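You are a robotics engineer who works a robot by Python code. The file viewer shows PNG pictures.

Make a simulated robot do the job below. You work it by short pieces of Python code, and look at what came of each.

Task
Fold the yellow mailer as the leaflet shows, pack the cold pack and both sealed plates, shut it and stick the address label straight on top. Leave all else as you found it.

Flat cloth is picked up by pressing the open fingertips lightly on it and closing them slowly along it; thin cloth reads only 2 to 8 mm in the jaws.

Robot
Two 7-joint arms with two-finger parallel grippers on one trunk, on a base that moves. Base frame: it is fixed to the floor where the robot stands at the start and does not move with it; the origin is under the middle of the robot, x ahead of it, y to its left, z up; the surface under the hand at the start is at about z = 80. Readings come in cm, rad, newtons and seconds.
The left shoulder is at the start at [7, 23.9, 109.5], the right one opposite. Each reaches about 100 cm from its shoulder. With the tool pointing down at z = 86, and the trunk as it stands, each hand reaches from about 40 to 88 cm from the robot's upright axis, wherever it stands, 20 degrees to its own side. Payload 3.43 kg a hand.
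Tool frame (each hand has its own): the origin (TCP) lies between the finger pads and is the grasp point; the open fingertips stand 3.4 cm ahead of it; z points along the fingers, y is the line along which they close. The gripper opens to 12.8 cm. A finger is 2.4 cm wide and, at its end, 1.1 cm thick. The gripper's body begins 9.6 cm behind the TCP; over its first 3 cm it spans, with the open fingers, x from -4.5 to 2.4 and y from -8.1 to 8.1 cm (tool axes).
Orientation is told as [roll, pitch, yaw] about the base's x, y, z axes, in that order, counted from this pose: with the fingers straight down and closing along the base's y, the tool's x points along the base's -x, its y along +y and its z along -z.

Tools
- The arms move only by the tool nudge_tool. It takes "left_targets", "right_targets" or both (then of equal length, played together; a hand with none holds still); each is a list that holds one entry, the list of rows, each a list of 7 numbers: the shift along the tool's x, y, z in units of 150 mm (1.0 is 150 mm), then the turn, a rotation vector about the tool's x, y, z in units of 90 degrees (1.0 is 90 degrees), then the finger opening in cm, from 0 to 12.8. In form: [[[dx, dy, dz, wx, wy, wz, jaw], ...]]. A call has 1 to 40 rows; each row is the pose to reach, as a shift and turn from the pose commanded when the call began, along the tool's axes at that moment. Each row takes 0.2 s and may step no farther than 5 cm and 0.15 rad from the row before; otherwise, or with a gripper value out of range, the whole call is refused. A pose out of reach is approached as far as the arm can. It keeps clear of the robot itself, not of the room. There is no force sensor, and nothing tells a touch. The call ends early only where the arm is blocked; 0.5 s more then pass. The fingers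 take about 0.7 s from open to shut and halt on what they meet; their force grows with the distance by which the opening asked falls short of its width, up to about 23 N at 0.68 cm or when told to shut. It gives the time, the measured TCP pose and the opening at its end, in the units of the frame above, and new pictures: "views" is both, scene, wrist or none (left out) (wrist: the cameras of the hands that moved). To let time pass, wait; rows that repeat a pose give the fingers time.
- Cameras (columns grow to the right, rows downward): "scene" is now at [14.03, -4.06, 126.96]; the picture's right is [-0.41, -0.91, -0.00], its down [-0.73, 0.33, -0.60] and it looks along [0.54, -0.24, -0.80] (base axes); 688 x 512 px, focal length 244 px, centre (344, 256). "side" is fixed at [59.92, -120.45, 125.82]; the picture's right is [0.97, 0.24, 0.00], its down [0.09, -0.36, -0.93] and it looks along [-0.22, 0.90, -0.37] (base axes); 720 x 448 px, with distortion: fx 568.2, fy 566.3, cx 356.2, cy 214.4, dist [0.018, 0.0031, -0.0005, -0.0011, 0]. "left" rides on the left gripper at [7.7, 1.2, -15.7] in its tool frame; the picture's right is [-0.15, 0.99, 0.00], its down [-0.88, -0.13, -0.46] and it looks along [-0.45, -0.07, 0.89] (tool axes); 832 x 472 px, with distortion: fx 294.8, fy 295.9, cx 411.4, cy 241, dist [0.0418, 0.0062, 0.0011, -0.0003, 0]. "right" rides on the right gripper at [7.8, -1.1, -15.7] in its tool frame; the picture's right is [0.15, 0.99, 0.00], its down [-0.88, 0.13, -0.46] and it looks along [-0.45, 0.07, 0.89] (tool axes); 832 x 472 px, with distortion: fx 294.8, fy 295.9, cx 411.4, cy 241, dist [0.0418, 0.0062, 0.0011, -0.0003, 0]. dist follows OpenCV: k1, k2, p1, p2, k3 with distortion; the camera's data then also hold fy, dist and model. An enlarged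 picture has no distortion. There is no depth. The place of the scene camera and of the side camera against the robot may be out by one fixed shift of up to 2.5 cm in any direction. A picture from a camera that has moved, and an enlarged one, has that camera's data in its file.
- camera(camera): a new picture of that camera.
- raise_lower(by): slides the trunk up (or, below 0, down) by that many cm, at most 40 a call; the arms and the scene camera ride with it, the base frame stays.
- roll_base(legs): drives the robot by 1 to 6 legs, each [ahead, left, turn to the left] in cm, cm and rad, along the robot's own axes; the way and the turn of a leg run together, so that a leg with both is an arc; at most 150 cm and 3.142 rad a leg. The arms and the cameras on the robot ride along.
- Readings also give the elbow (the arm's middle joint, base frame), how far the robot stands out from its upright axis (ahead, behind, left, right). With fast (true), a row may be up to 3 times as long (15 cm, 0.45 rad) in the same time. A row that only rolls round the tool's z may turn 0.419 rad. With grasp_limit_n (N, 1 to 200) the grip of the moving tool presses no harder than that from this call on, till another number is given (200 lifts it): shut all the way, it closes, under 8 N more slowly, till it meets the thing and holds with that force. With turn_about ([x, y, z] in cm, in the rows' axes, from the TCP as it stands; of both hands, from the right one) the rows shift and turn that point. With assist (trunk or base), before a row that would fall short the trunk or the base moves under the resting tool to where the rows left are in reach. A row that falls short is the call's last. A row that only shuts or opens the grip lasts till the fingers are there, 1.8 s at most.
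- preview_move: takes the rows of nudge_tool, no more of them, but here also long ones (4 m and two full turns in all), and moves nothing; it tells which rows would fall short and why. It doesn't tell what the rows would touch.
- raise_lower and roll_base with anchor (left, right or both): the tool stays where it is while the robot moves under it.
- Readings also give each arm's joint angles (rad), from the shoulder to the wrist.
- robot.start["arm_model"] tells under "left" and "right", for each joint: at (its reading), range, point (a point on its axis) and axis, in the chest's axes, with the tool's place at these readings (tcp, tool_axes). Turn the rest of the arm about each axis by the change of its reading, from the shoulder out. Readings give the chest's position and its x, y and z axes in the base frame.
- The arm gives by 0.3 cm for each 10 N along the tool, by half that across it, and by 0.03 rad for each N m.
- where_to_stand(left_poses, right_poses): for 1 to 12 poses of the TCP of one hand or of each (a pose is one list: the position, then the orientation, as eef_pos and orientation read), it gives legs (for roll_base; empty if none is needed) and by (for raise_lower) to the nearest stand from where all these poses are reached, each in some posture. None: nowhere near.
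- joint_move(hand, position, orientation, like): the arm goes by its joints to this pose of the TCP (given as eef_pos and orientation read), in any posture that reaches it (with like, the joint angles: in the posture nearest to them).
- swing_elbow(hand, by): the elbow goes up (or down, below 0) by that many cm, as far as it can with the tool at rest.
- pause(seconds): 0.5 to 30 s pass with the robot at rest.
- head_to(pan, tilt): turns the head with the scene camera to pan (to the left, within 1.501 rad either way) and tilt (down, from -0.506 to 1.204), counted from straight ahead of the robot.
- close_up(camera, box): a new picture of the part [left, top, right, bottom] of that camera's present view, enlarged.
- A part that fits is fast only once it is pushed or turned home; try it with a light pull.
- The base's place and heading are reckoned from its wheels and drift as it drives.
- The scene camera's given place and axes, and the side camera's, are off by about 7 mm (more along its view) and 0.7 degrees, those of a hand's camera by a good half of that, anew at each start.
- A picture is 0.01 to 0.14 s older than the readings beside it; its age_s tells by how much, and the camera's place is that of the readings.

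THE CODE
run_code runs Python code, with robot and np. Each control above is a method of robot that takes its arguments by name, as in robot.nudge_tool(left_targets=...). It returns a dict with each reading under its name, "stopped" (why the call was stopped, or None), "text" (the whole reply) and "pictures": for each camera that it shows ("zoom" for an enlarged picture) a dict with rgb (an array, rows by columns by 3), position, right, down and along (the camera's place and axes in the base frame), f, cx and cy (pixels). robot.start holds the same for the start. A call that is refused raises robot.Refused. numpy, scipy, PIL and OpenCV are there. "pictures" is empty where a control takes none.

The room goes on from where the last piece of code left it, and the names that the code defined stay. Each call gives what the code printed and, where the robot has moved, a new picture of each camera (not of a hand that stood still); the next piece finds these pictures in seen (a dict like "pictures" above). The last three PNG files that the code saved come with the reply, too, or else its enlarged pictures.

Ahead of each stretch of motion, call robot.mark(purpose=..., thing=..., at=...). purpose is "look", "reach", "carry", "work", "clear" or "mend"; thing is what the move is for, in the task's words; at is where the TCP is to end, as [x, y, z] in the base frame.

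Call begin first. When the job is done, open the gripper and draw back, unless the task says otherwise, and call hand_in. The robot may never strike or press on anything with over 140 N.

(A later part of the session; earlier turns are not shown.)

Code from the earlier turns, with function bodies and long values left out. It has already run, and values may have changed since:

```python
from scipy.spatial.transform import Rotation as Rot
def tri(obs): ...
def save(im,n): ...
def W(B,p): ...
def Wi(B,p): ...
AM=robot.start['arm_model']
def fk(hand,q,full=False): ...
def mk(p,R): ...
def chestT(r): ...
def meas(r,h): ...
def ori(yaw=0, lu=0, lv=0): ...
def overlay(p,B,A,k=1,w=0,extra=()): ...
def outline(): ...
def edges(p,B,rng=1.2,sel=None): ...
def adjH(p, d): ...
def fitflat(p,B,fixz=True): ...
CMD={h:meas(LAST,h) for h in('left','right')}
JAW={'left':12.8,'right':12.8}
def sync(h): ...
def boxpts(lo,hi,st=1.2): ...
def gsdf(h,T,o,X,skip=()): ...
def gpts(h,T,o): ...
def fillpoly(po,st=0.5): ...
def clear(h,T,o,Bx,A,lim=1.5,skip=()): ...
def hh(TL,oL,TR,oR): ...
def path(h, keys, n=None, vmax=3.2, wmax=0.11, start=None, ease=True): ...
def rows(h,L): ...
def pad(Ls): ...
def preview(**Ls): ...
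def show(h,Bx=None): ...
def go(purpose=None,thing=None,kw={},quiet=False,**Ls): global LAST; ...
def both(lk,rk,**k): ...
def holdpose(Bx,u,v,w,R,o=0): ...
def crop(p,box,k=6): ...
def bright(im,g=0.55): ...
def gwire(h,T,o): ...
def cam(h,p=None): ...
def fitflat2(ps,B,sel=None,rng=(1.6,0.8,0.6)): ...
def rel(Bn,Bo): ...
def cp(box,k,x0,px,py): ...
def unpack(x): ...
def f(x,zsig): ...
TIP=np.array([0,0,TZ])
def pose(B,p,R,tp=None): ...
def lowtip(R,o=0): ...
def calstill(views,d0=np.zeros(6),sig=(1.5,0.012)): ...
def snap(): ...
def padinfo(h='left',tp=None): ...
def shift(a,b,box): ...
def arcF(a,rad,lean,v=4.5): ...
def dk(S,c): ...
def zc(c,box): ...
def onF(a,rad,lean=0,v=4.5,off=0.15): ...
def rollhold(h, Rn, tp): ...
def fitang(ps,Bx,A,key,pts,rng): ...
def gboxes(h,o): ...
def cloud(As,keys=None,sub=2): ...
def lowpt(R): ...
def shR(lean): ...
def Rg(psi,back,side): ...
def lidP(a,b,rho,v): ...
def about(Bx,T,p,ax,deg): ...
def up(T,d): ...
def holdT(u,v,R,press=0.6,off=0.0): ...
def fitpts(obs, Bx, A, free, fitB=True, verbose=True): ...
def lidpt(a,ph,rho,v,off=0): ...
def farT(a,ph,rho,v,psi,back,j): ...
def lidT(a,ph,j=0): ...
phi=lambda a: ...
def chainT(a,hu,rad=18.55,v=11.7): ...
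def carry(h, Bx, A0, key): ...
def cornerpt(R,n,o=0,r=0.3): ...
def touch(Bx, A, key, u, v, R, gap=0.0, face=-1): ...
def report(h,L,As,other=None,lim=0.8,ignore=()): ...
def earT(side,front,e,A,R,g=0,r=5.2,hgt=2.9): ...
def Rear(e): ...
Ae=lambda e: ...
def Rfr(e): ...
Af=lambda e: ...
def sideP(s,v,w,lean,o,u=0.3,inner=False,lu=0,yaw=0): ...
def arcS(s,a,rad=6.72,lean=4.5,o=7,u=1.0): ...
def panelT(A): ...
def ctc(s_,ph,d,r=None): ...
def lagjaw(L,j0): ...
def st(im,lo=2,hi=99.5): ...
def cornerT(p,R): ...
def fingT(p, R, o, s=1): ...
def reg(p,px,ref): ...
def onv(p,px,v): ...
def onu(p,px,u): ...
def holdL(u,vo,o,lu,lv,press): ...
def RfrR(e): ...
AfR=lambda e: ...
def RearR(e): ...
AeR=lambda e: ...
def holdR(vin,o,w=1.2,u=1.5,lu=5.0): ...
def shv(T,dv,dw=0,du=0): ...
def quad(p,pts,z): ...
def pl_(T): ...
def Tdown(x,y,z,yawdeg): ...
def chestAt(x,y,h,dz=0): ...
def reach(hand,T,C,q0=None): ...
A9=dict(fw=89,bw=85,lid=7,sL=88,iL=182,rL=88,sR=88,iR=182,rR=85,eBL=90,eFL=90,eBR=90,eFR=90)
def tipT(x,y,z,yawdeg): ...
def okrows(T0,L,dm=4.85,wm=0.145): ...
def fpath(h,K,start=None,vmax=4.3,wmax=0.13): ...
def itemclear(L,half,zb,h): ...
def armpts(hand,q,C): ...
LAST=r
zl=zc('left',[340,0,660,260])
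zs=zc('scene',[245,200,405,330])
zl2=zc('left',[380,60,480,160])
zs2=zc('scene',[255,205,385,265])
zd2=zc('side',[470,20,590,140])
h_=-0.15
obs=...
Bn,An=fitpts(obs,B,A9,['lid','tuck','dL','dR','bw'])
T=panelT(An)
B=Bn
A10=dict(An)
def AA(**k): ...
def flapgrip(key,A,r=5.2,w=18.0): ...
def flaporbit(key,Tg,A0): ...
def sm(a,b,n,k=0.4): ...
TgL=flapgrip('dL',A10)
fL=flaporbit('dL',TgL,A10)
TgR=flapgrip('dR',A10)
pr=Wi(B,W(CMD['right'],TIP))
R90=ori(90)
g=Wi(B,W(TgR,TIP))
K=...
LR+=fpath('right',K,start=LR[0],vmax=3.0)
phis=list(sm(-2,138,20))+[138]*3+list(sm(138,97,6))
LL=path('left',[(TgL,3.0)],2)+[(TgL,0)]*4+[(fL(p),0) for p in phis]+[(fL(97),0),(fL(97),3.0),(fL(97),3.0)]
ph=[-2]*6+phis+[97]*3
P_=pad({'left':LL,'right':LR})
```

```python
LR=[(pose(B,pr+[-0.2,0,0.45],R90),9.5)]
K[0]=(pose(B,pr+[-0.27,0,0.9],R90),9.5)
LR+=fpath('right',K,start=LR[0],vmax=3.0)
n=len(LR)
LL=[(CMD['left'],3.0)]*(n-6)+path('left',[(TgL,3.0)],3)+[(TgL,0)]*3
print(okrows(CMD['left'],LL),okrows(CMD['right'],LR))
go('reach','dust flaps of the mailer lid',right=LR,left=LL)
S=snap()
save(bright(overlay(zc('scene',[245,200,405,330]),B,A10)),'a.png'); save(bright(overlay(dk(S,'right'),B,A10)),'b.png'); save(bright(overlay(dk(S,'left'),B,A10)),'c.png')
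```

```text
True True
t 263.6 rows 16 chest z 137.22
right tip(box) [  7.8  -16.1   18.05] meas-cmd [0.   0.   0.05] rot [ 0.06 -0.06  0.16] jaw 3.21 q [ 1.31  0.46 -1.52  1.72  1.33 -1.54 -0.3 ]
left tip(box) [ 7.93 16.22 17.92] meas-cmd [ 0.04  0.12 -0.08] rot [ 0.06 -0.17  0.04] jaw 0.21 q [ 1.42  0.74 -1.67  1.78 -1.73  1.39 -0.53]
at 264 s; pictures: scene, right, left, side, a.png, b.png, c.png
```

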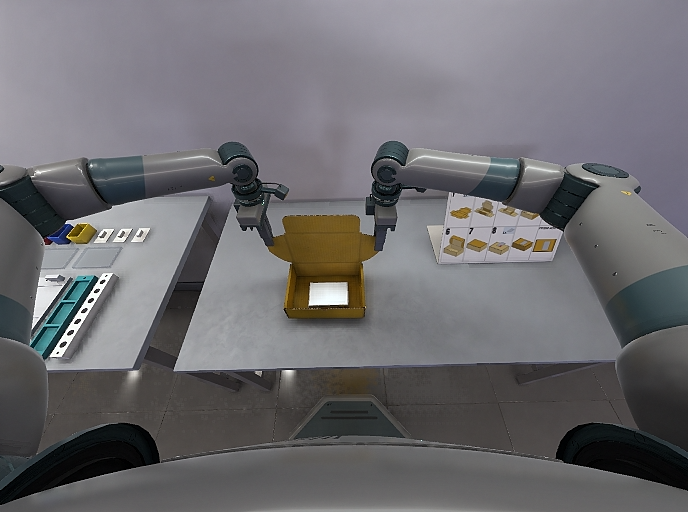

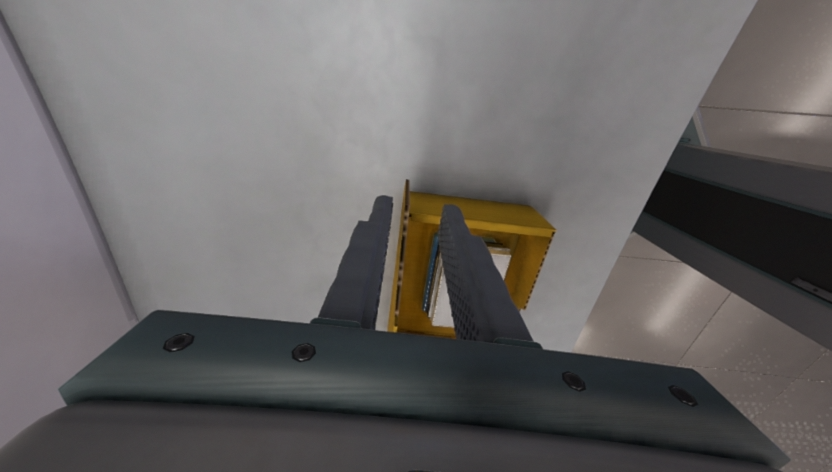

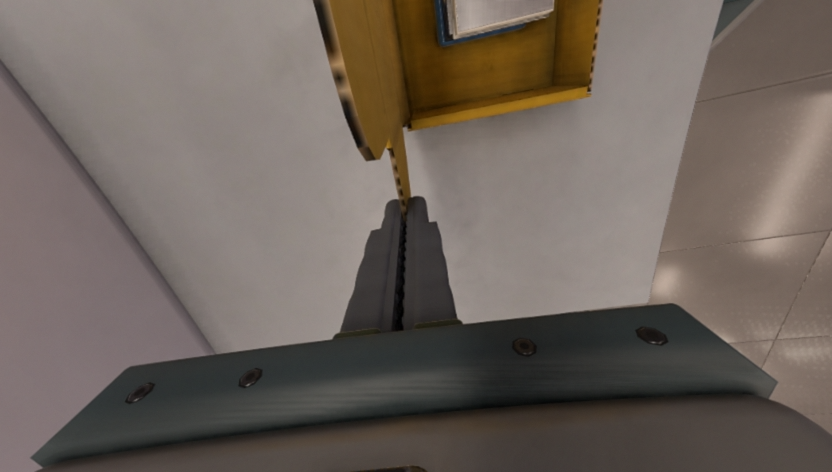

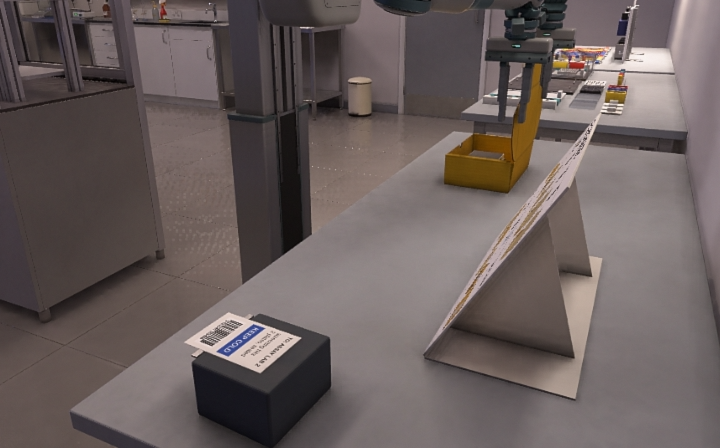

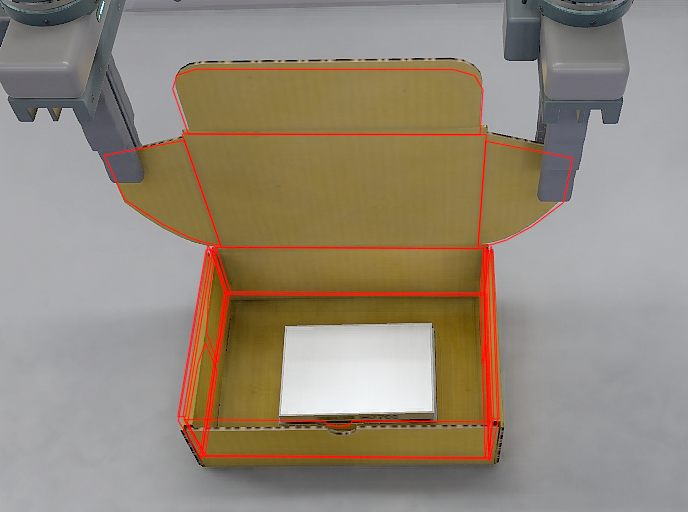

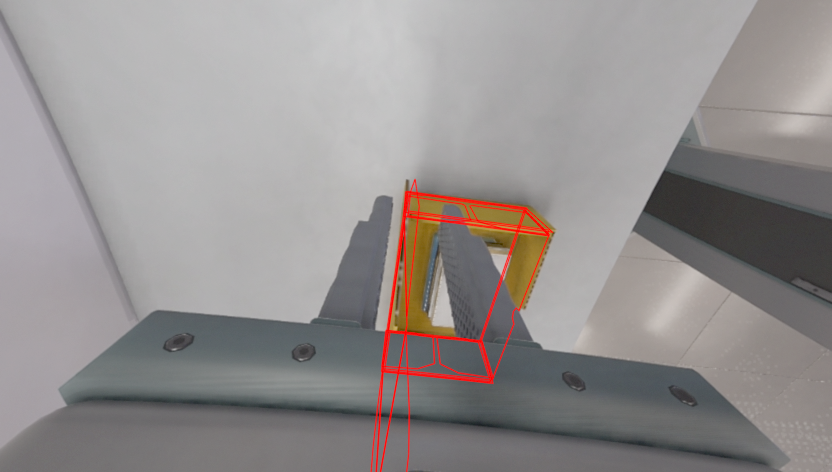

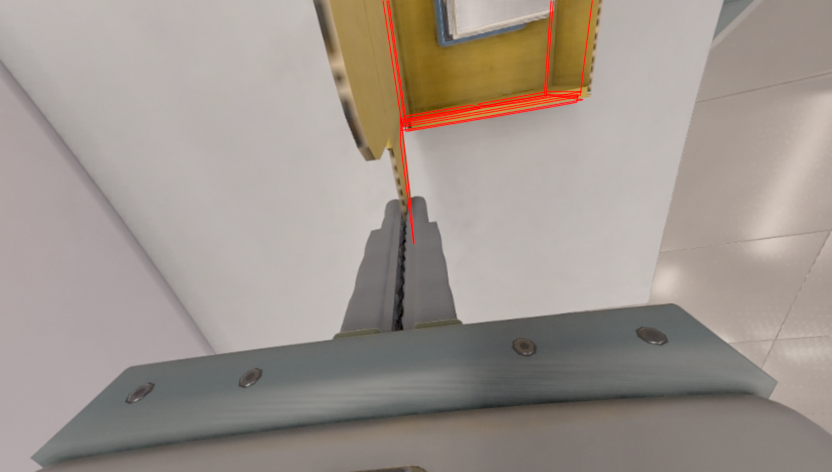

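```python
zs=zc('scene',[245,200,405,330]); zl=zc('left',[290,0,620,220]); zr=zc('right',[370,160,570,340]); zd=zc('side',[430,40,590,200])
save(bright(zl['rgb']),'a.png'); save(bright(zr['rgb']),'b.png'); save(bright(zd['rgb']),'c.png')
```

```text
at 264 s; pictures: a.png, b.png, c.png
```

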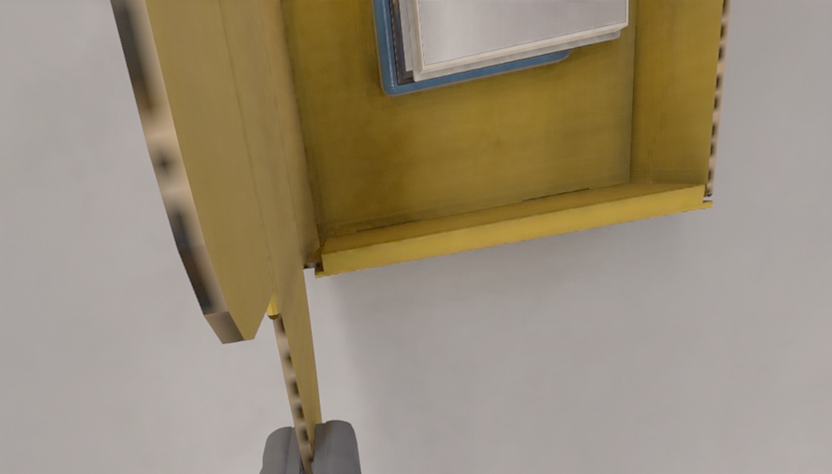

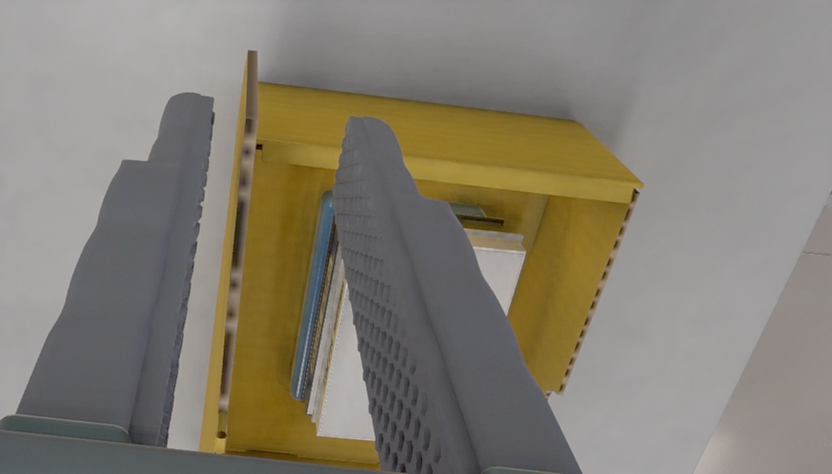

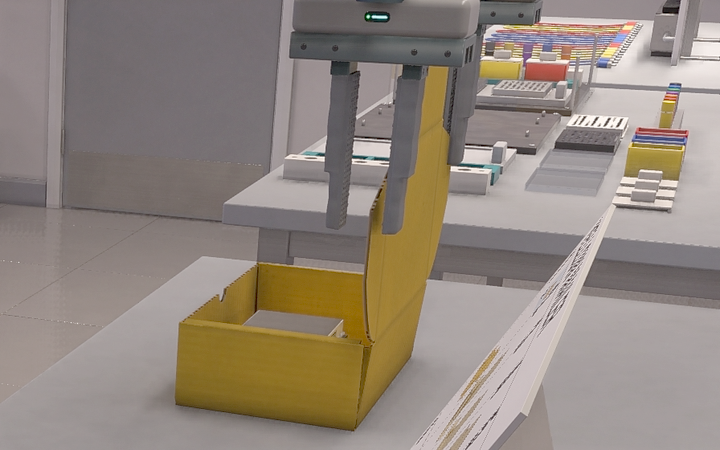

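```python
obs=[(zl,'sL',(-7.95,19.4,-0.3),(712,205)),(zl,'sL',(7.95,19.4,-0.3),(315,274)),(zl,'lid',(30.5,10.85,h_),(274,316)),(zl,'tuck',(36.8,9.8,h_),(216,315)),(zl,'tuck',(37.4,8.4,h_),(190,250)),
(zr,'sR',(-7.95,-19.4,-0.3),(643,185)),(zr,'sR',(-7.95,-11.85,-0.3),(581,122)),(zr,'dR',(27.65,-17.3,h_),(253,51)),(zr,'dR',(29.75,-10.85,h_),(224,410)),
(zd,'sR',(-7.95,-19.4,-0.3),(179,323)),(zd,'sR',(-7.95,-11.85,-0.3),(176,402)),(zd,'sR',(7.95,-11.85,-0.3),(355,429)),(zd,'sR',(7.95,-19.4,-0.3),(362,346)),(zd,'dR',(27.65,-17.3,h_),(371,210)),
(zs,'sL',(-7.95,11.85,-0.3),(198,466)),(zs,'sR',(-7.95,-11.85,-0.3),(499,462)),(zs,'sL',(-7.95,19.4,-0.3),(181,426)),(zs,'sR',(-7.95,-19.4,-0.3),(502,422)),(zs,'lid',(30.5,10.85,h_),(183,130)),(zs,'lid',(30.5,-10.85,h_),(487,126)),(zs,'tuck',(37.4,8.4,h_),(196,62)),(zs,'tuck',(37.4,-8.4,h_),(463,59))]
Bn,An=fitpts(obs,B,A10,['lid','tuck','dL','dR','bw'])
T=panelT(An)
for k,q in (('lid',(15.35,10.9)),('lid',(30.8,10.9)),('tuck',(37.77,0)),('dL',(26,16.1)),('dR',(26,-16.1))): print(k,W(T[k],[*q,-0.15]))
print(Wi(Bn,W(meas(LAST,'left'),TIP)),Wi(Bn,W(meas(LAST,'right'),TIP)), np.degrees(np.arctan2(Bn[1,0],Bn[0,0])))
print(np.round(Bn[:3,:3].T@meas(LAST,'left')[:3,:3],3))
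```

```text
shift [-0.46 -0.13  0.76] {'lid': -3.7, 'tuck': 3.4, 'dL': -2.0, 'dR': -2.4, 'bw': 91.1} res cm [0.34 0.24 0.17 0.16 0.95 0.33 0.35 1.46 0.1  0.07 0.17 0.19 0.1  0.07 0.12 0.36 0.44 0.41 0.08 0.1  0.14 0.65]
lid [ 7.74 10.9   7.32]
lid [ 8.44 10.9  22.75]
tuck [ 8.35  0.   29.72]
dL [ 8.4  16.1  17.95]
dR [  8.44 -16.1   17.95]
[ 8.61 16.24 17.92] [  8.05 -16.08  18.05] -13.705211363000316
[[-0.01 -1.    0.  ]
 [-1.    0.01  0.  ]
 [-0.   -0.   -1.  ]]
at 264 s; pictures: none, as the robot has not moved
```

```python
B=Bn; A10=dict(An); A10.update(bw=89.,lid=-0.3,tuck=0.5,dL=-2.,dR=-1.)
print(W(panelT(A10)['lid'],[26,10.9,-0.15]))
fc=carry('left',B,A10,'dL'); fL=lambda p:fc(AA(dL=p))
phis=list(sm(-2,138,21,0.3))+[138]*3+list(sm(138,97,6,0.3))
LL=[(fL(p),0) for p in phis]+[(fL(97),0),(fL(97),2.6),(fL(97),2.6)]
print(okrows(CMD['left'],LL),len(LL))
for i in (10,15,20): print(Wi(B,W(LL[i][0],TIP)),clear('left',LL[i][0],0.3,B,AA(dL=phis[i]),1.5),hh(LL[i][0],0.3,CMD['right'],3.2))
r=preview(left=LL)
if 'every row' in r['text'] and okrows(CMD['left'],LL):
    go('work','left dust flap of the mailer lid',left=LL)
    S=snap()
    save(bright(overlay(zc('scene',[245,200,405,330]),B,AA(dL=97))),'a.png'); save(bright(overlay(dk(S,'left'),B,AA(dL=97))),'c.png')
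```

```text
[ 8.25 10.9  17.97]
True 33
[ 3.19 12.62 18.12] {'dL': (-0.06, 'tip')} (15.98, 'body2')
[ 3.09  9.25 18.12] {'tuck': (0.66, 'body'), 'dL': (-0.09, 'tip')} (11.99, 'body2')
[ 4.51  6.94 18.09] {'lid': (1.14, 'fin'), 'tuck': (0.59, 'body'), 'dL': (-0.14, 'tip')} (10.12, 'body2')
every row is in reach
t 270.5 rows 33 chest z 137.63
left tip(box) [ 2.82 10.36 18.16] meas-cmd [-0.06  0.05  0.03] rot [-0.13  0.34  0.22] jaw 2.58 q [ 1.34  0.67 -1.59  1.93 -1.78  1.51  1.42]
at 271 s; pictures: scene, left, side, a.png, c.png
```

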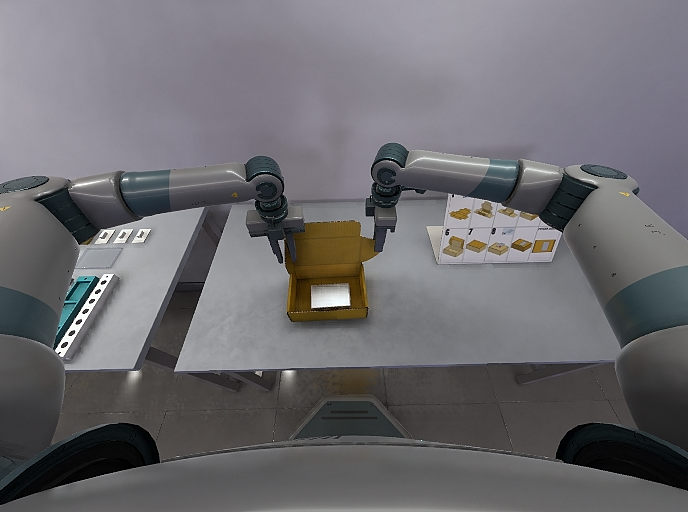

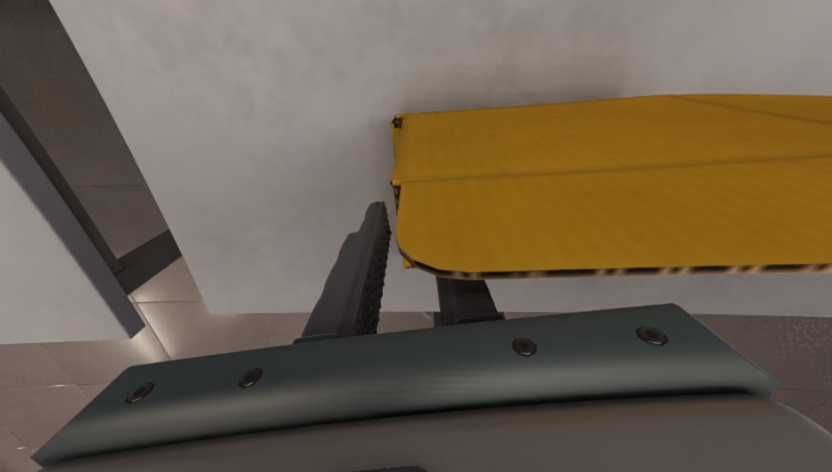

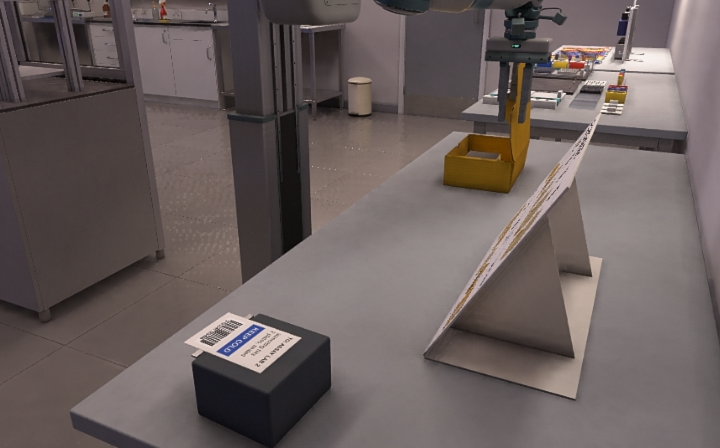

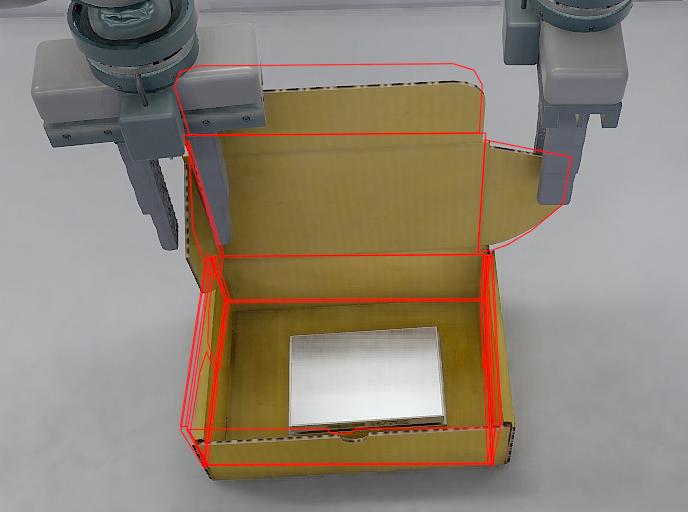

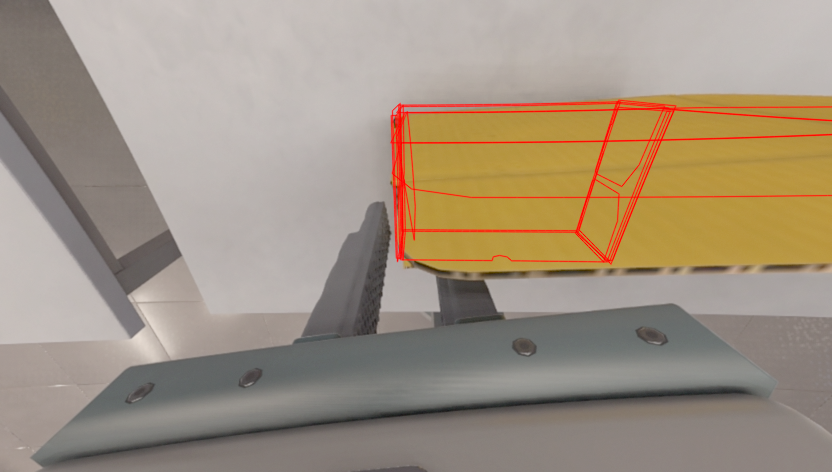

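```python
zs=zc('scene',[270,210,390,330]); zr=zc('right',[370,160,570,340]); zd=zc('side',[430,40,590,200])
save(bright(zs['rgb']),'a.png'); save(bright(zr['rgb']),'b.png'); save(bright(zd['rgb']),'c.png')
```

```text
at 271 s; pictures: a.png, b.png, c.png
```

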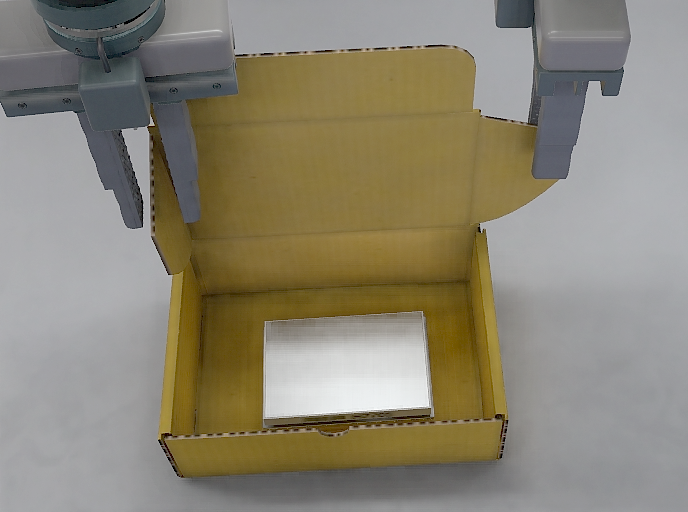

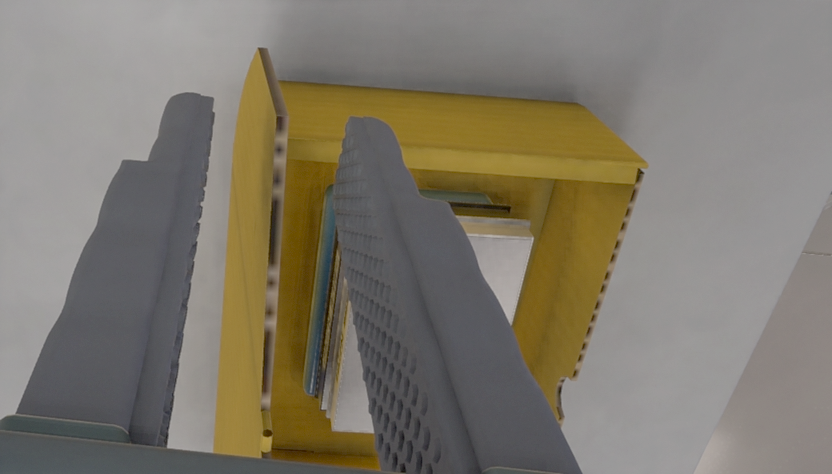

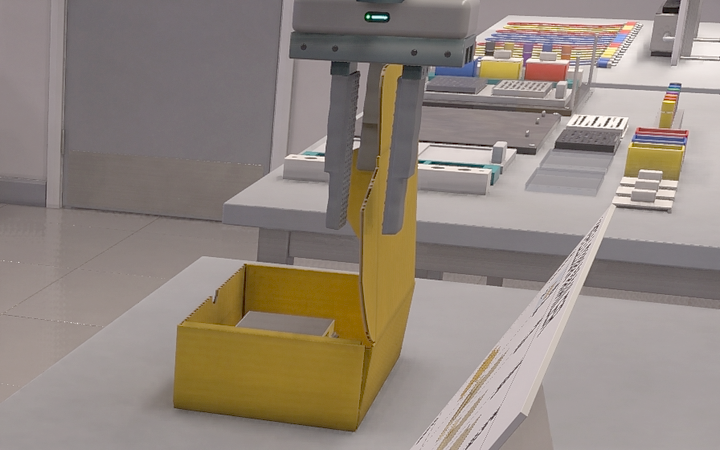

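```python
obs=[(zr,'sR',(-7.95,-19.4,-0.3),(647,164)),(zr,'sR',(-7.95,-11.85,-0.3),(581,104)),(zr,'dR',(27.65,-17.3,h_),(282,117)),(zr,'dR',(21.9,-17.3,h_),(263,49)),(zr,'dR',(29.75,-10.85,h_),(266,410)),
(zd,'sR',(-7.95,-19.4,-0.3),(177,326)),(zd,'sR',(-7.95,-11.85,-0.3),(174,405)),(zd,'sR',(7.95,-11.85,-0.3),(355,430)),(zd,'sR',(7.95,-19.4,-0.3),(363,347)),(zd,'dR',(27.65,-17.3,h_),(361,209)),
(zs,'sL',(-7.95,11.85,-0.3),(179,477)),(zs,'sR',(-7.95,-11.85,-0.3),(503,458)),(zs,'sL',(-7.95,19.4,-0.3),(158,437)),(zs,'sR',(-7.95,-19.4,-0.3),(508,415)),(zs,'lid',(30.5,10.85,h_),(149,126)),(zs,'lid',(30.5,-10.85,h_),(480,110)),(zs,'tuck',(37.4,-8.4,h_),(450,45)),(zs,'dL',(27.65,17.3,h_),(153,236)),(zs,'dL',(21.9,17.3,h_),(170,274)),
(dk(S,'left'),'lid',(30.5,10.85,h_),(392,184)),(dk(S,'left'),'tuck',(37.4,8.4,h_),(470,275))]
Bn,An=fitpts(obs,B,AA(dL=92),['lid','tuck','dL','dR','bw'])
T=panelT(An)
for k,q in (('lid',(15.35,10.9)),('lid',(30.8,10.9)),('tuck',(37.77,0)),('dL',(26,16.1)),('dR',(26,-16.1)),('lid',(26,-10.9))): print(k,W(T[k],[*q,-0.15]))
print(Wi(Bn,W(meas(LAST,'left'),TIP)),Wi(Bn,W(meas(LAST,'right'),TIP)), np.degrees(np.arctan2(Bn[1,0],Bn[0,0])))
save(bright(overlay(zs,Bn,An)),'a.png'); save(bright(overlay(dk(S,'left'),Bn,An)),'b.png')
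```

```text
shift [-0.44 -0.55  2.75] {'lid': 7.2, 'tuck': -0.3, 'dL': 91.5, 'dR': -0.4, 'bw': 86.7} res cm [0.3  0.21 0.07 0.17 0.11 0.09 0.18 0.2  0.12 0.08 0.13 0.42 0.38 0.33 0.11 0.11 0.35 0.14 0.07 0.22 0.05]
lid [ 8.31 10.9   7.31]
lid [ 7.27 10.9  22.72]
tuck [ 6.84  0.   29.68]
dL [ 2.42 10.77 17.59]
dR [  7.63 -16.1   17.94]
lid [  7.59 -10.9   17.94]
[ 3.79 10.74 18.16] [  7.75 -15.96  18.04] -10.952918571936905
at 271 s; pictures: a.png, b.png
```

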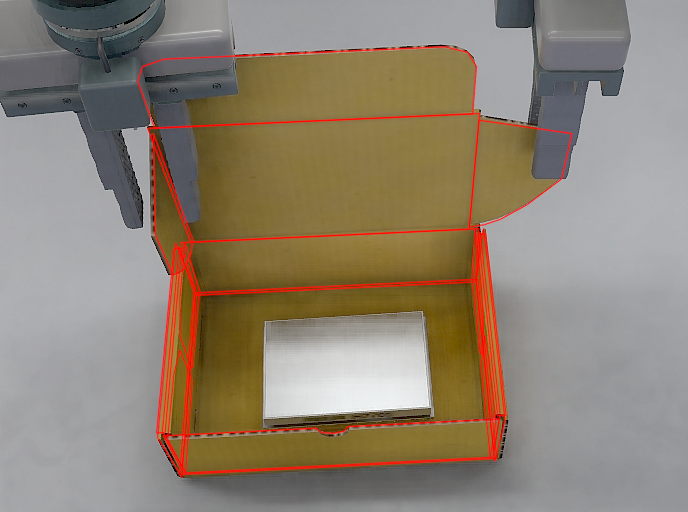

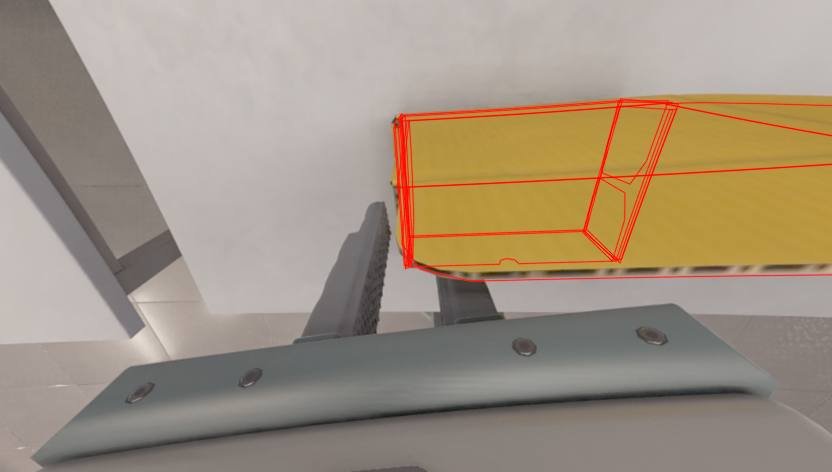

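```python
B=Bn; A10=dict(An); A10['dL']=90.
print({k:round(v,1) for k,v in A10.items()})
print(np.round(AM['left']['range'],2).tolist()); print(np.round(AM['right']['range'],2).tolist())
C=chestT(LAST); print('chest in box',Wi(B,C[:3,3]))
def tuckgrip(A,lam,d=4.7,v=7.2):
    T=panelT(A)['tuck']; p=W(T,[30.805+d,v,-0.15])
    # panel axes: x along the tuck (outward), y=+v, z inner normal
    Rup=panelT({'bw':90})['tuck'][:3,:3]
    return pose(B,p,T[:3,:3]@Rup.T@ori(90,0,lam))
for lam in (30,40,50,60,70,80):
    q=np.array([1.42,0.74,-1.67,1.78,-1.73,1.39,-0.53]); out=[]
    for al in (0,25,50,75,100):
        q,e,m,j=reach('left',tuckgrip(AA(tuck=al),lam),C,q); out.append((e,m,j))
    print(lam,out,np.round(q,2))
```

```text
{'fw': 89, 'bw': 86.7, 'lid': 7.2, 'sL': 88, 'iL': 182, 'rL': 88, 'sR': 88, 'iR': 182, 'rR': 85, 'eBL': 90, 'eFL': 90, 'eBR': 90, 'eFR': 90, 'tuck': -0.3, 'dL': 90.0, 'dR': -0.4}
[[-1.15, 2.97], [-0.4, 2.57], [-2.57, 2.57], [0.03, 2.51], [-2.86, 2.86], [-2.01, 2.01], [-3.0, 3.0]]
[[-1.15, 2.97], [-0.4, 2.57], [-2.57, 2.57], [0.03, 2.51], [-2.86, 2.86], [-2.01, 2.01], [-3.0, 3.0]]
chest in box [-50.8   -4.33  56.96]
30 [(0.0, 0.56, 4), (0.0, 0.22, 4), (0.0, 0.06, 4), (0.0, 0.18, 4), (0.0, 0.5, 4)] [-0.18  0.57 -0.53  2.01 -2.15 -0.29 -2.33]
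40 [(0.0, 0.59, 4), (0.0, 0.28, 4), (0.0, 0.15, 4), (0.0, 0.25, 4), (0.0, 0.54, 4)] [ 0.05  0.83 -0.84  1.98 -2.06 -0.45 -2.24]
50 [(0.0, 0.64, 4), (0.0, 0.38, 4), (0.0, 0.27, 4), (0.0, 0.35, 4), (0.0, 0.59, 4)] [ 0.42  0.99 -1.29  1.92 -2.08 -0.6  -2.07]
60 [(0.0, 0.7, 4), (0.0, 0.49, 4), (0.0, 0.4, 4), (0.0, 0.47, 4), (0.0, 0.02, 7)] [-0.04 -0.04  0.4   1.85 -1.52  1.39 -2.98]
70 [(0.0, 0.78, 4), (0.0, 0.62, 4), (0.0, 0.56, 4), (0.0, 0.44, 7), (0.0, 0.02, 7)] [ 0.05  0.02  0.38  1.76 -1.5   1.55 -2.98]
80 [(0.0, 0.87, 4), (0.0, 0.76, 4), (0.0, 0.72, 4), (0.0, 0.37, 7), (0.0, 0.02, 7)] [ 0.14  0.08  0.34  1.66 -1.47  1.68 -2.98]
at 271 s; pictures: none, as the robot has not moved
```

```python
sync('left'); JAW['left']=2.6
TL0=CMD['left']; pl=Wi(B,W(TL0,TIP))
for lam in (40,50,60,70):
    Tg=tuckgrip(A10,lam)
    L=[(up(TL0,5),2.6),(pose(B,[4,15,28],ori(150,0,lam*0.4)),3),(Tg@mk([0,0,-5.5],np.eye(3)),3),(Tg,3)]+[(tuckgrip(AA(tuck=a),lam),0) for a in (20,40,60,80,100)]
    print(lam,end=' '); preview(left=L)
print(Wi(B,LAST['left_elbow']) if 'left_elbow' in LAST else [k for k in LAST])
```

```text
40 every row is in reach
50 every row is in reach
60 left hand would fall short: row 9 (row 9: joint 7 at its end (1 is at the shoulder); short by 0.6 cm and 0.105 rad; another posture of the arm reaches the last pose; with assist the robot looks for a place from which the rows are in reach)
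70 every row is in reach
[-7.25 41.82 48.85]
at 271 s; pictures: scene, side
```

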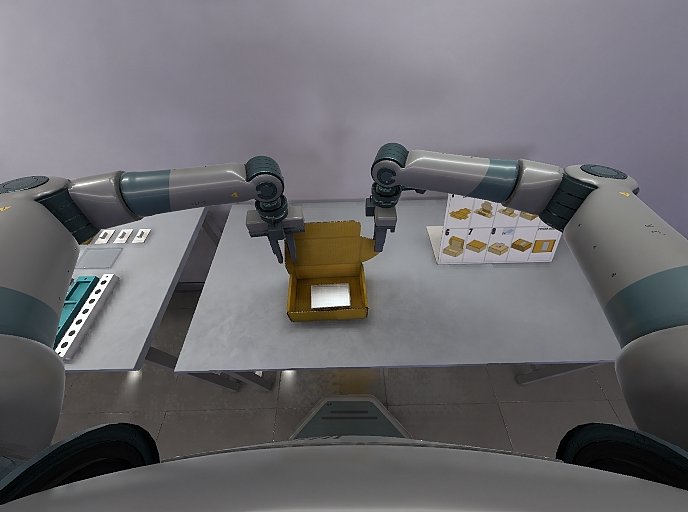

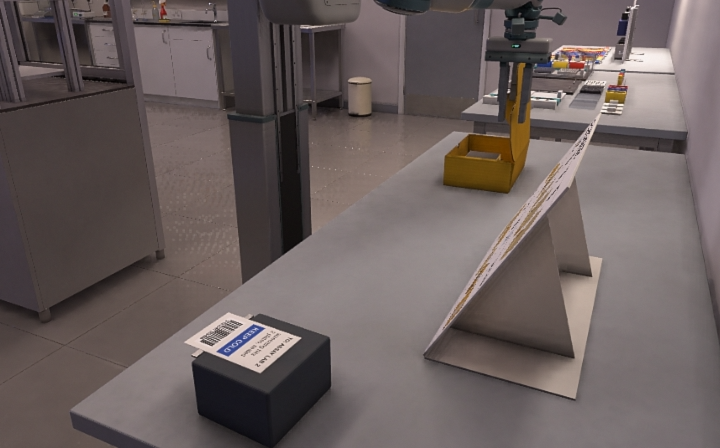

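```python
def tuckgrip(A,lam,d=4.7,v=7.2,yaw=90):
    T=panelT(A)['tuck']; p=W(T,[30.805+d,v,-0.15]); Rup=panelT({'bw':90})['tuck'][:3,:3]
    return pose(B,p,T[:3,:3]@Rup.T@ori(yaw,0,lam))
def track(hand,Ts,q,C):
    out=[]; rg=np.array(AM[hand]['range'])
    for Tt in Ts:
        Tc=np.linalg.inv(C)@Tt
        for k in range(8):
            T,pts,axs=fk(hand,q,True)
            e=np.r_[(Tc[:3,3]-T[:3,3])/30,Rot.from_matrix(Tc[:3,:3]@T[:3,:3].T).as_rotvec()]
            J=np.vstack([np.cross(axs,T[:3,3]-pts).T/30,axs.T]); q=q+J.T@np.linalg.solve(J@J.T+1e-4*np.eye(6),e)
        out.append((q.copy(),Wi(B,W(C,pts[3])),Wi(B,W(C,pts[5]))))
    return out
for yaw,ym in ((90,150),(270,220)):
  for lam in (45,55):
    Tg=tuckgrip(A10,lam,yaw=yaw)
    K=[(up(TL0,5),2.6),(pose(B,[4,15,28],ori(ym,0,lam*0.4)),3),(Tg@mk([0,0,-5.5],np.eye(3)),3),(Tg,3)]
    L=fpath('left',K); n=len(L); L+=[(tuckgrip(AA(tuck=a),lam,yaw=yaw),0) for a in np.arange(5,101,5)]
    o=track('left',[T for T,j in L],np.array(LAST['left_joint angles']),C)
    print(yaw,lam,n)
    for i in (n-1,n+4,n+9,n+14,n+19): print('  ',np.round(o[i][0],2),'elbow',o[i][1].round(0),'wrist',o[i][2].round(0))
    preview(left=K+[(tuckgrip(AA(tuck=a),lam,yaw=yaw),0) for a in np.arange(5,101,5)])
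```

```text
90 45 21
   [ 1.14  0.96 -1.27  1.9  -1.34  0.95 -0.8 ] elbow [-16.  52.  46.] wrist [ 6. 26. 46.]
   [ 1.01  1.09 -1.29  2.19 -1.9   0.63 -0.67] elbow [-22.  55.  46.] wrist [-4. 26. 43.]
   [ 0.63  1.11 -1.12  2.31 -2.73  0.46 -0.44] elbow [-27.  56.  40.] wrist [-12.  26.  37.]
   [ 0.1   0.95 -0.73  2.22 -3.41  0.21 -0.42] elbow [-36.  53.  30.] wrist [-16.  26.  27.]
   [-0.18  0.56 -0.32  1.95 -3.72 -0.33 -0.69] elbow [-46.  41.  20.] wrist [-16.  26.  17.]
every row is in reach
90 55 22
   [ 1.02  0.98 -1.19  1.84 -1.15  0.87 -1.04] elbow [-18.  52.  44.] wrist [ 6. 29. 43.]
   [ 0.89  1.1  -1.21  2.08 -1.49  0.52 -1.13] elbow [-23.  55.  44.] wrist [-2. 29. 40.]
   [ 0.65  1.13 -1.15  2.18 -2.09  0.2  -1.06] elbow [-28.  56.  41.] wrist [-9. 29. 35.]
   [ 0.26  1.03 -0.89  2.11 -2.52 -0.05 -1.21] elbow [-33.  55.  34.] wrist [-12.  29.  27.]
   [ 0.16  0.91 -0.85  1.89 -2.75 -0.43 -1.45] elbow [-35.  51.  29.] wrist [-12.  29.  18.]
every row is in reach
270 45 19
   [ 1.18  0.96 -1.32  1.9  -1.32  0.92  2.33] elbow [-16.  52.  47.] wrist [ 6. 26. 46.]
   [ 1.06  1.09 -1.35  2.19 -1.91  0.61  2.49] elbow [-21.  55.  46.] wrist [-4. 26. 43.]
   [ 0.66  1.12 -1.17  2.31 -2.76  0.45  2.74] elbow [-27.  56.  41.] wrist [-12.  26.  37.]
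   [ 0.11  0.96 -0.75  2.22 -3.47  0.22  2.78] elbow [-36.  53.  31.] wrist [-16.  26.  27.]
   [-0.19  0.54 -0.3   1.95 -3.79 -0.35  2.51] elbow [-46.  41.  20.] wrist [-16.  26.  17.]
every row is in reach
270 55 19
   [ 1.09  1.   -1.29  1.84 -1.1   0.82  2.08] elbow [-18.  53.  46.] wrist [ 6. 29. 43.]
   [ 0.98  1.11 -1.32  2.08 -1.46  0.46  2.  ] elbow [-23.  56.  45.] wrist [-2. 29. 40.]
   [ 0.7   1.14 -1.22  2.18 -2.17  0.17  2.17] elbow [-27.  56.  42.] wrist [-9. 29. 35.]
   [ 0.26  1.03 -0.88  2.11 -2.61 -0.05  2.02] elbow [-33.  55.  34.] wrist [-12.  29.  27.]
   [ 0.13  0.89 -0.8   1.89 -2.83 -0.42  1.76] elbow [-36.  51.  29.] wrist [-12.  29.  18.]
every row is in reach
at 271 s; pictures: scene, side
```

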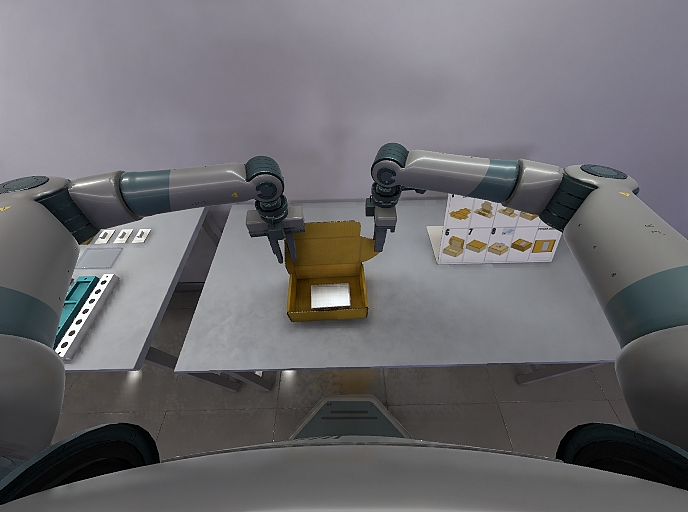

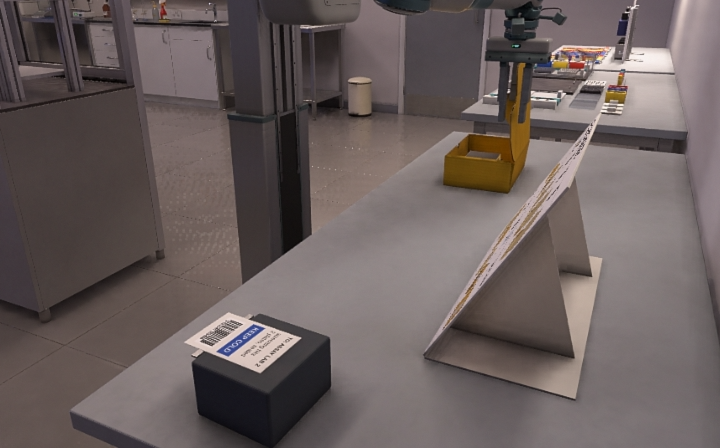

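```python
Rup=panelT({'bw':90})['lid'][:3,:3]
Tl=panelT(A10)['dR']
TgR=pose(B,W(Tl,[26.1,-16.1,-0.15]),Tl[:3,:3]@Rup.T@ori(90)); fR=flaporbit('dR',TgR,A10)
phis=list(sm(0,141,21,0.3))+[141]*3+list(sm(141,95,7,0.3))
LR=path('right',[(TgR,3.2)],1)+[(TgR,0)]*3+[(fR(p),0) for p in phis]+[(fR(95),0),(fR(95),2.6),(fR(95),2.6)]
ph=[0]*4+phis+[95]*3
LAM=52; Tg=tuckgrip(A10,LAM)
K=[(up(TL0,4.6),2.6),(pose(B,[3,15.5,27.5],ori(160,0,12)),3),(pose(B,[5,16,31.5],ori(125,0,33)),3),(Tg@mk([0,0,-6.0],np.eye(3)),3)]
LL=fpath('left',K,vmax=2.6,wmax=0.1)
print(len(LL),len(LR),okrows(CMD['left'],LL),okrows(CMD['right'],LR))
P_=pad({'left':LL,'right':LR})
for i,((TL,jl),(TR,jr),p) in enumerate(zip(P_['left'],P_['right'],ph)):
    A_=AA(dR=p)
    print(i,round(p),Wi(B,W(TL,TIP)),clear('left',TL,jl,B,A_,1.5),'| R',{k:v for k,v in clear('right',TR,max(jr,0.3),B,A_,1.2).items() if k!='dR'},'hh',hh(TL,jl,TR,jr)[0])
preview(left=LL,right=LR)
```

```text
26 38 True True
0 0 [ 3.79 10.74 19.77] {'tuck': (0.82, 'fin'), 'dL': (0.86, 'tip')} | R {} hh 14.35
1 0 [ 3.79 10.74 21.44] {'tuck': (0.88, 'fin'), 'dL': (1.17, 'tip')} | R {} hh 14.39
2 0 [ 3.79 10.74 22.79] {'tuck': (0.93, 'fin')} | R {} hh 14.44
3 0 [ 3.74 11.01 23.76] {'tuck': (1.25, 'fin')} | R {} hh 15.56
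4 5 [ 3.61 11.73 24.65] {} | R {} hh 16.61
5 10 [ 3.42 12.79 25.43] {} | R {} hh 17.68
6 16 [ 3.22 13.97 26.14] {} | R {} hh 18.7
7 23 [ 3.06 14.99 26.79] {} | R {} hh 19.38
8 30 [ 3.   15.49 27.44] {} | R {} hh 19.61
9 37 [ 3.09 15.54 28.13] {} | R {} hh 19.59
10 44 [ 3.3  15.61 28.87] {} | R {} hh 19.62
11 51 [ 3.61 15.69 29.61] {} | R {} hh 18.98
12 59 [ 3.96 15.78 30.28] {} | R {} hh 18.41
13 67 [ 4.33 15.86 30.85] {} | R {} hh 18.01
14 74 [ 4.66 15.93 31.26] {} | R {} hh 17.79
15 82 [ 4.92 15.98 31.48] {} | R {} hh 17.75
16 90 [ 5.1  15.98 31.5 ] {} | R {'tuck': (1.08, 'body')} hh 17.71
17 97 [ 5.3  15.81 31.5 ] {} | R {'tuck': (0.83, 'body')} hh 17.09
18 104 [ 5.51 15.49 31.49] {} | R {'tuck': (0.83, 'body')} hh 16.01
19 111 [ 5.72 15.06 31.47] {} | R {'tuck': (0.83, 'body')} hh 14.92
20 118 [ 5.93 14.55 31.43] {} | R {'tuck': (0.83, 'body')} hh 13.98
21 125 [ 6.14 14.   31.39] {} | R {'tuck': (0.83, 'body')} hh 13.24
22 131 [ 6.32 13.44 31.33] {} | R {'tuck': (0.83, 'body')} hh 12.71
23 136 [ 6.49 12.9  31.26] {} | R {'lid': (1.12, 'fin'), 'tuck': (0.83, 'body')} hh 12.3
24 141 [ 6.63 12.39 31.19] {} | R {'lid': (0.77, 'fin'), 'tuck': (0.78, 'fin')} hh 11.98
25 141 [ 6.75 11.93 31.11] {} | R {'lid': (0.77, 'fin'), 'tuck': (0.78, 'fin')} hh 11.51
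26 141 [ 6.75 11.93 31.11] {} | R {'lid': (0.77, 'fin'), 'tuck': (0.78, 'fin')} hh 11.51
27 141 [ 6.75 11.93 31.11] {} | R {'lid': (0.77, 'fin'), 'tuck': (0.78, 'fin')} hh 11.51
28 136 [ 6.75 11.93 31.11] {} | R {'lid': (1.14, 'fin'), 'tuck': (0.83, 'body')} hh 11.51
29 129 [ 6.75 11.93 31.11] {} | R {'tuck': (0.83, 'body')} hh 11.58
30 122 [ 6.75 11.93 31.11] {} | R {'tuck': (0.83, 'body')} hh 11.88
31 114 [ 6.75 11.93 31.11] {} | R {'tuck': (0.83, 'body')} hh 12.48
32 107 [ 6.75 11.93 31.11] {} | R {'tuck': (0.83, 'body')} hh 13.31
33 100 [ 6.75 11.93 31.11] {} | R {'tuck': (0.83, 'body')} hh 14.16
34 95 [ 6.75 11.93 31.11] {} | R {'tuck': (0.84, 'body')} hh 14.68
35 95 [ 6.75 11.93 31.11] {} | R {'tuck': (0.84, 'body')} hh 14.68
36 95 [ 6.75 11.93 31.11] {} | R {'tuck': (0.84, 'body')} hh 14.68
37 95 [ 6.75 11.93 31.11] {} | R {'tuck': (0.84, 'body')} hh 14.68
every row is in reach
at 271 s; pictures: scene, side
```

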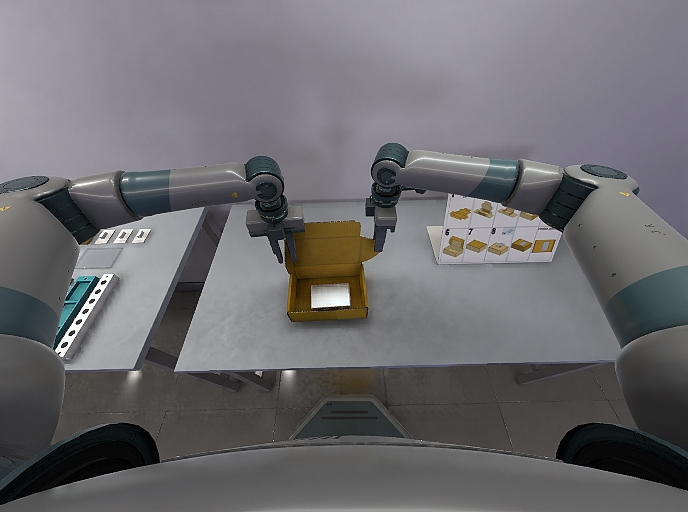

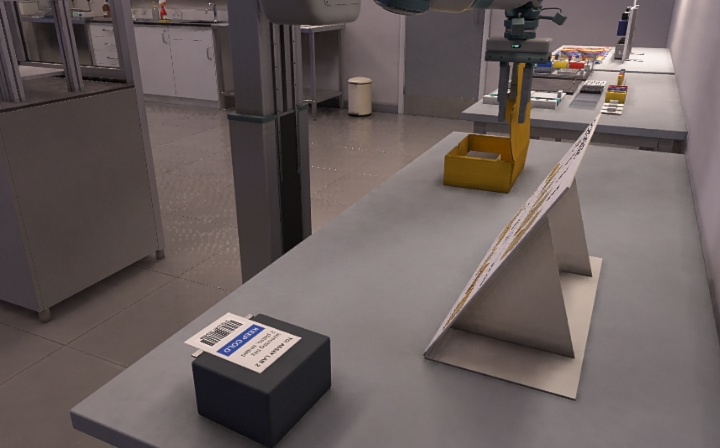

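```python
K=[(shv(TL0,0.05,4.7,-0.35),2.6),(pose(B,[3.0,12.3,28.3],ori(160,0,12)),3),(pose(B,[4.8,12.7,31.2],ori(125,0,33)),3),(Tg@mk([0,0,-6.0],np.eye(3)),3)]
LL=fpath('left',K,vmax=2.6,wmax=0.1)
mn=min(min([v[0] for v in clear('left',T,j,B,A10,3).values()]+[3]) for T,j in LL); print(len(LL),mn,[clear('left',T,j,B,A10,1.2) for T,j in LL])
if mn>0.7:
    go('work','right dust flap of the mailer lid',right=LR,left=LL)
    S=snap()
    zs=zc('scene',[270,210,390,330]); zd=zc('side',[430,40,590,200])
    save(bright(zs['rgb']),'a.png'); save(bright(zd['rgb']),'b.png'); save(bright(overlay(dk(S,'left'),B,AA(dR=95))),'c.png')
```

```text
26 0.84 [{'tuck': (0.94, 'fin'), 'dL': (0.84, 'tip')}, {'tuck': (1.13, 'fin'), 'dL': (1.19, 'tip')}, {}, {}, {}, {}, {}, {}, {}, {}, {}, {}, {}, {}, {}, {}, {}, {}, {}, {}, {}, {}, {}, {}, {}, {}]
t 278.4 rows 38 chest z 137.47
right tip(box) [  2.46 -10.35  17.67] meas-cmd [ 0.03  0.11 -0.02] rot [0.08 0.18 0.1 ] jaw 2.63 q [ 1.17  0.38 -1.4   1.89  1.15 -1.68  1.49]
left tip(box) [ 6.63 11.92 31.03] meas-cmd [-0.12 -0.01 -0.08] rot [-0.07 -0.23 -0.15] jaw 2.98 q [ 1.06  1.08 -1.14  1.88 -1.12  0.98 -1.01]
at 278 s; pictures: scene, right, left, side, a.png, b.png, c.png
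```

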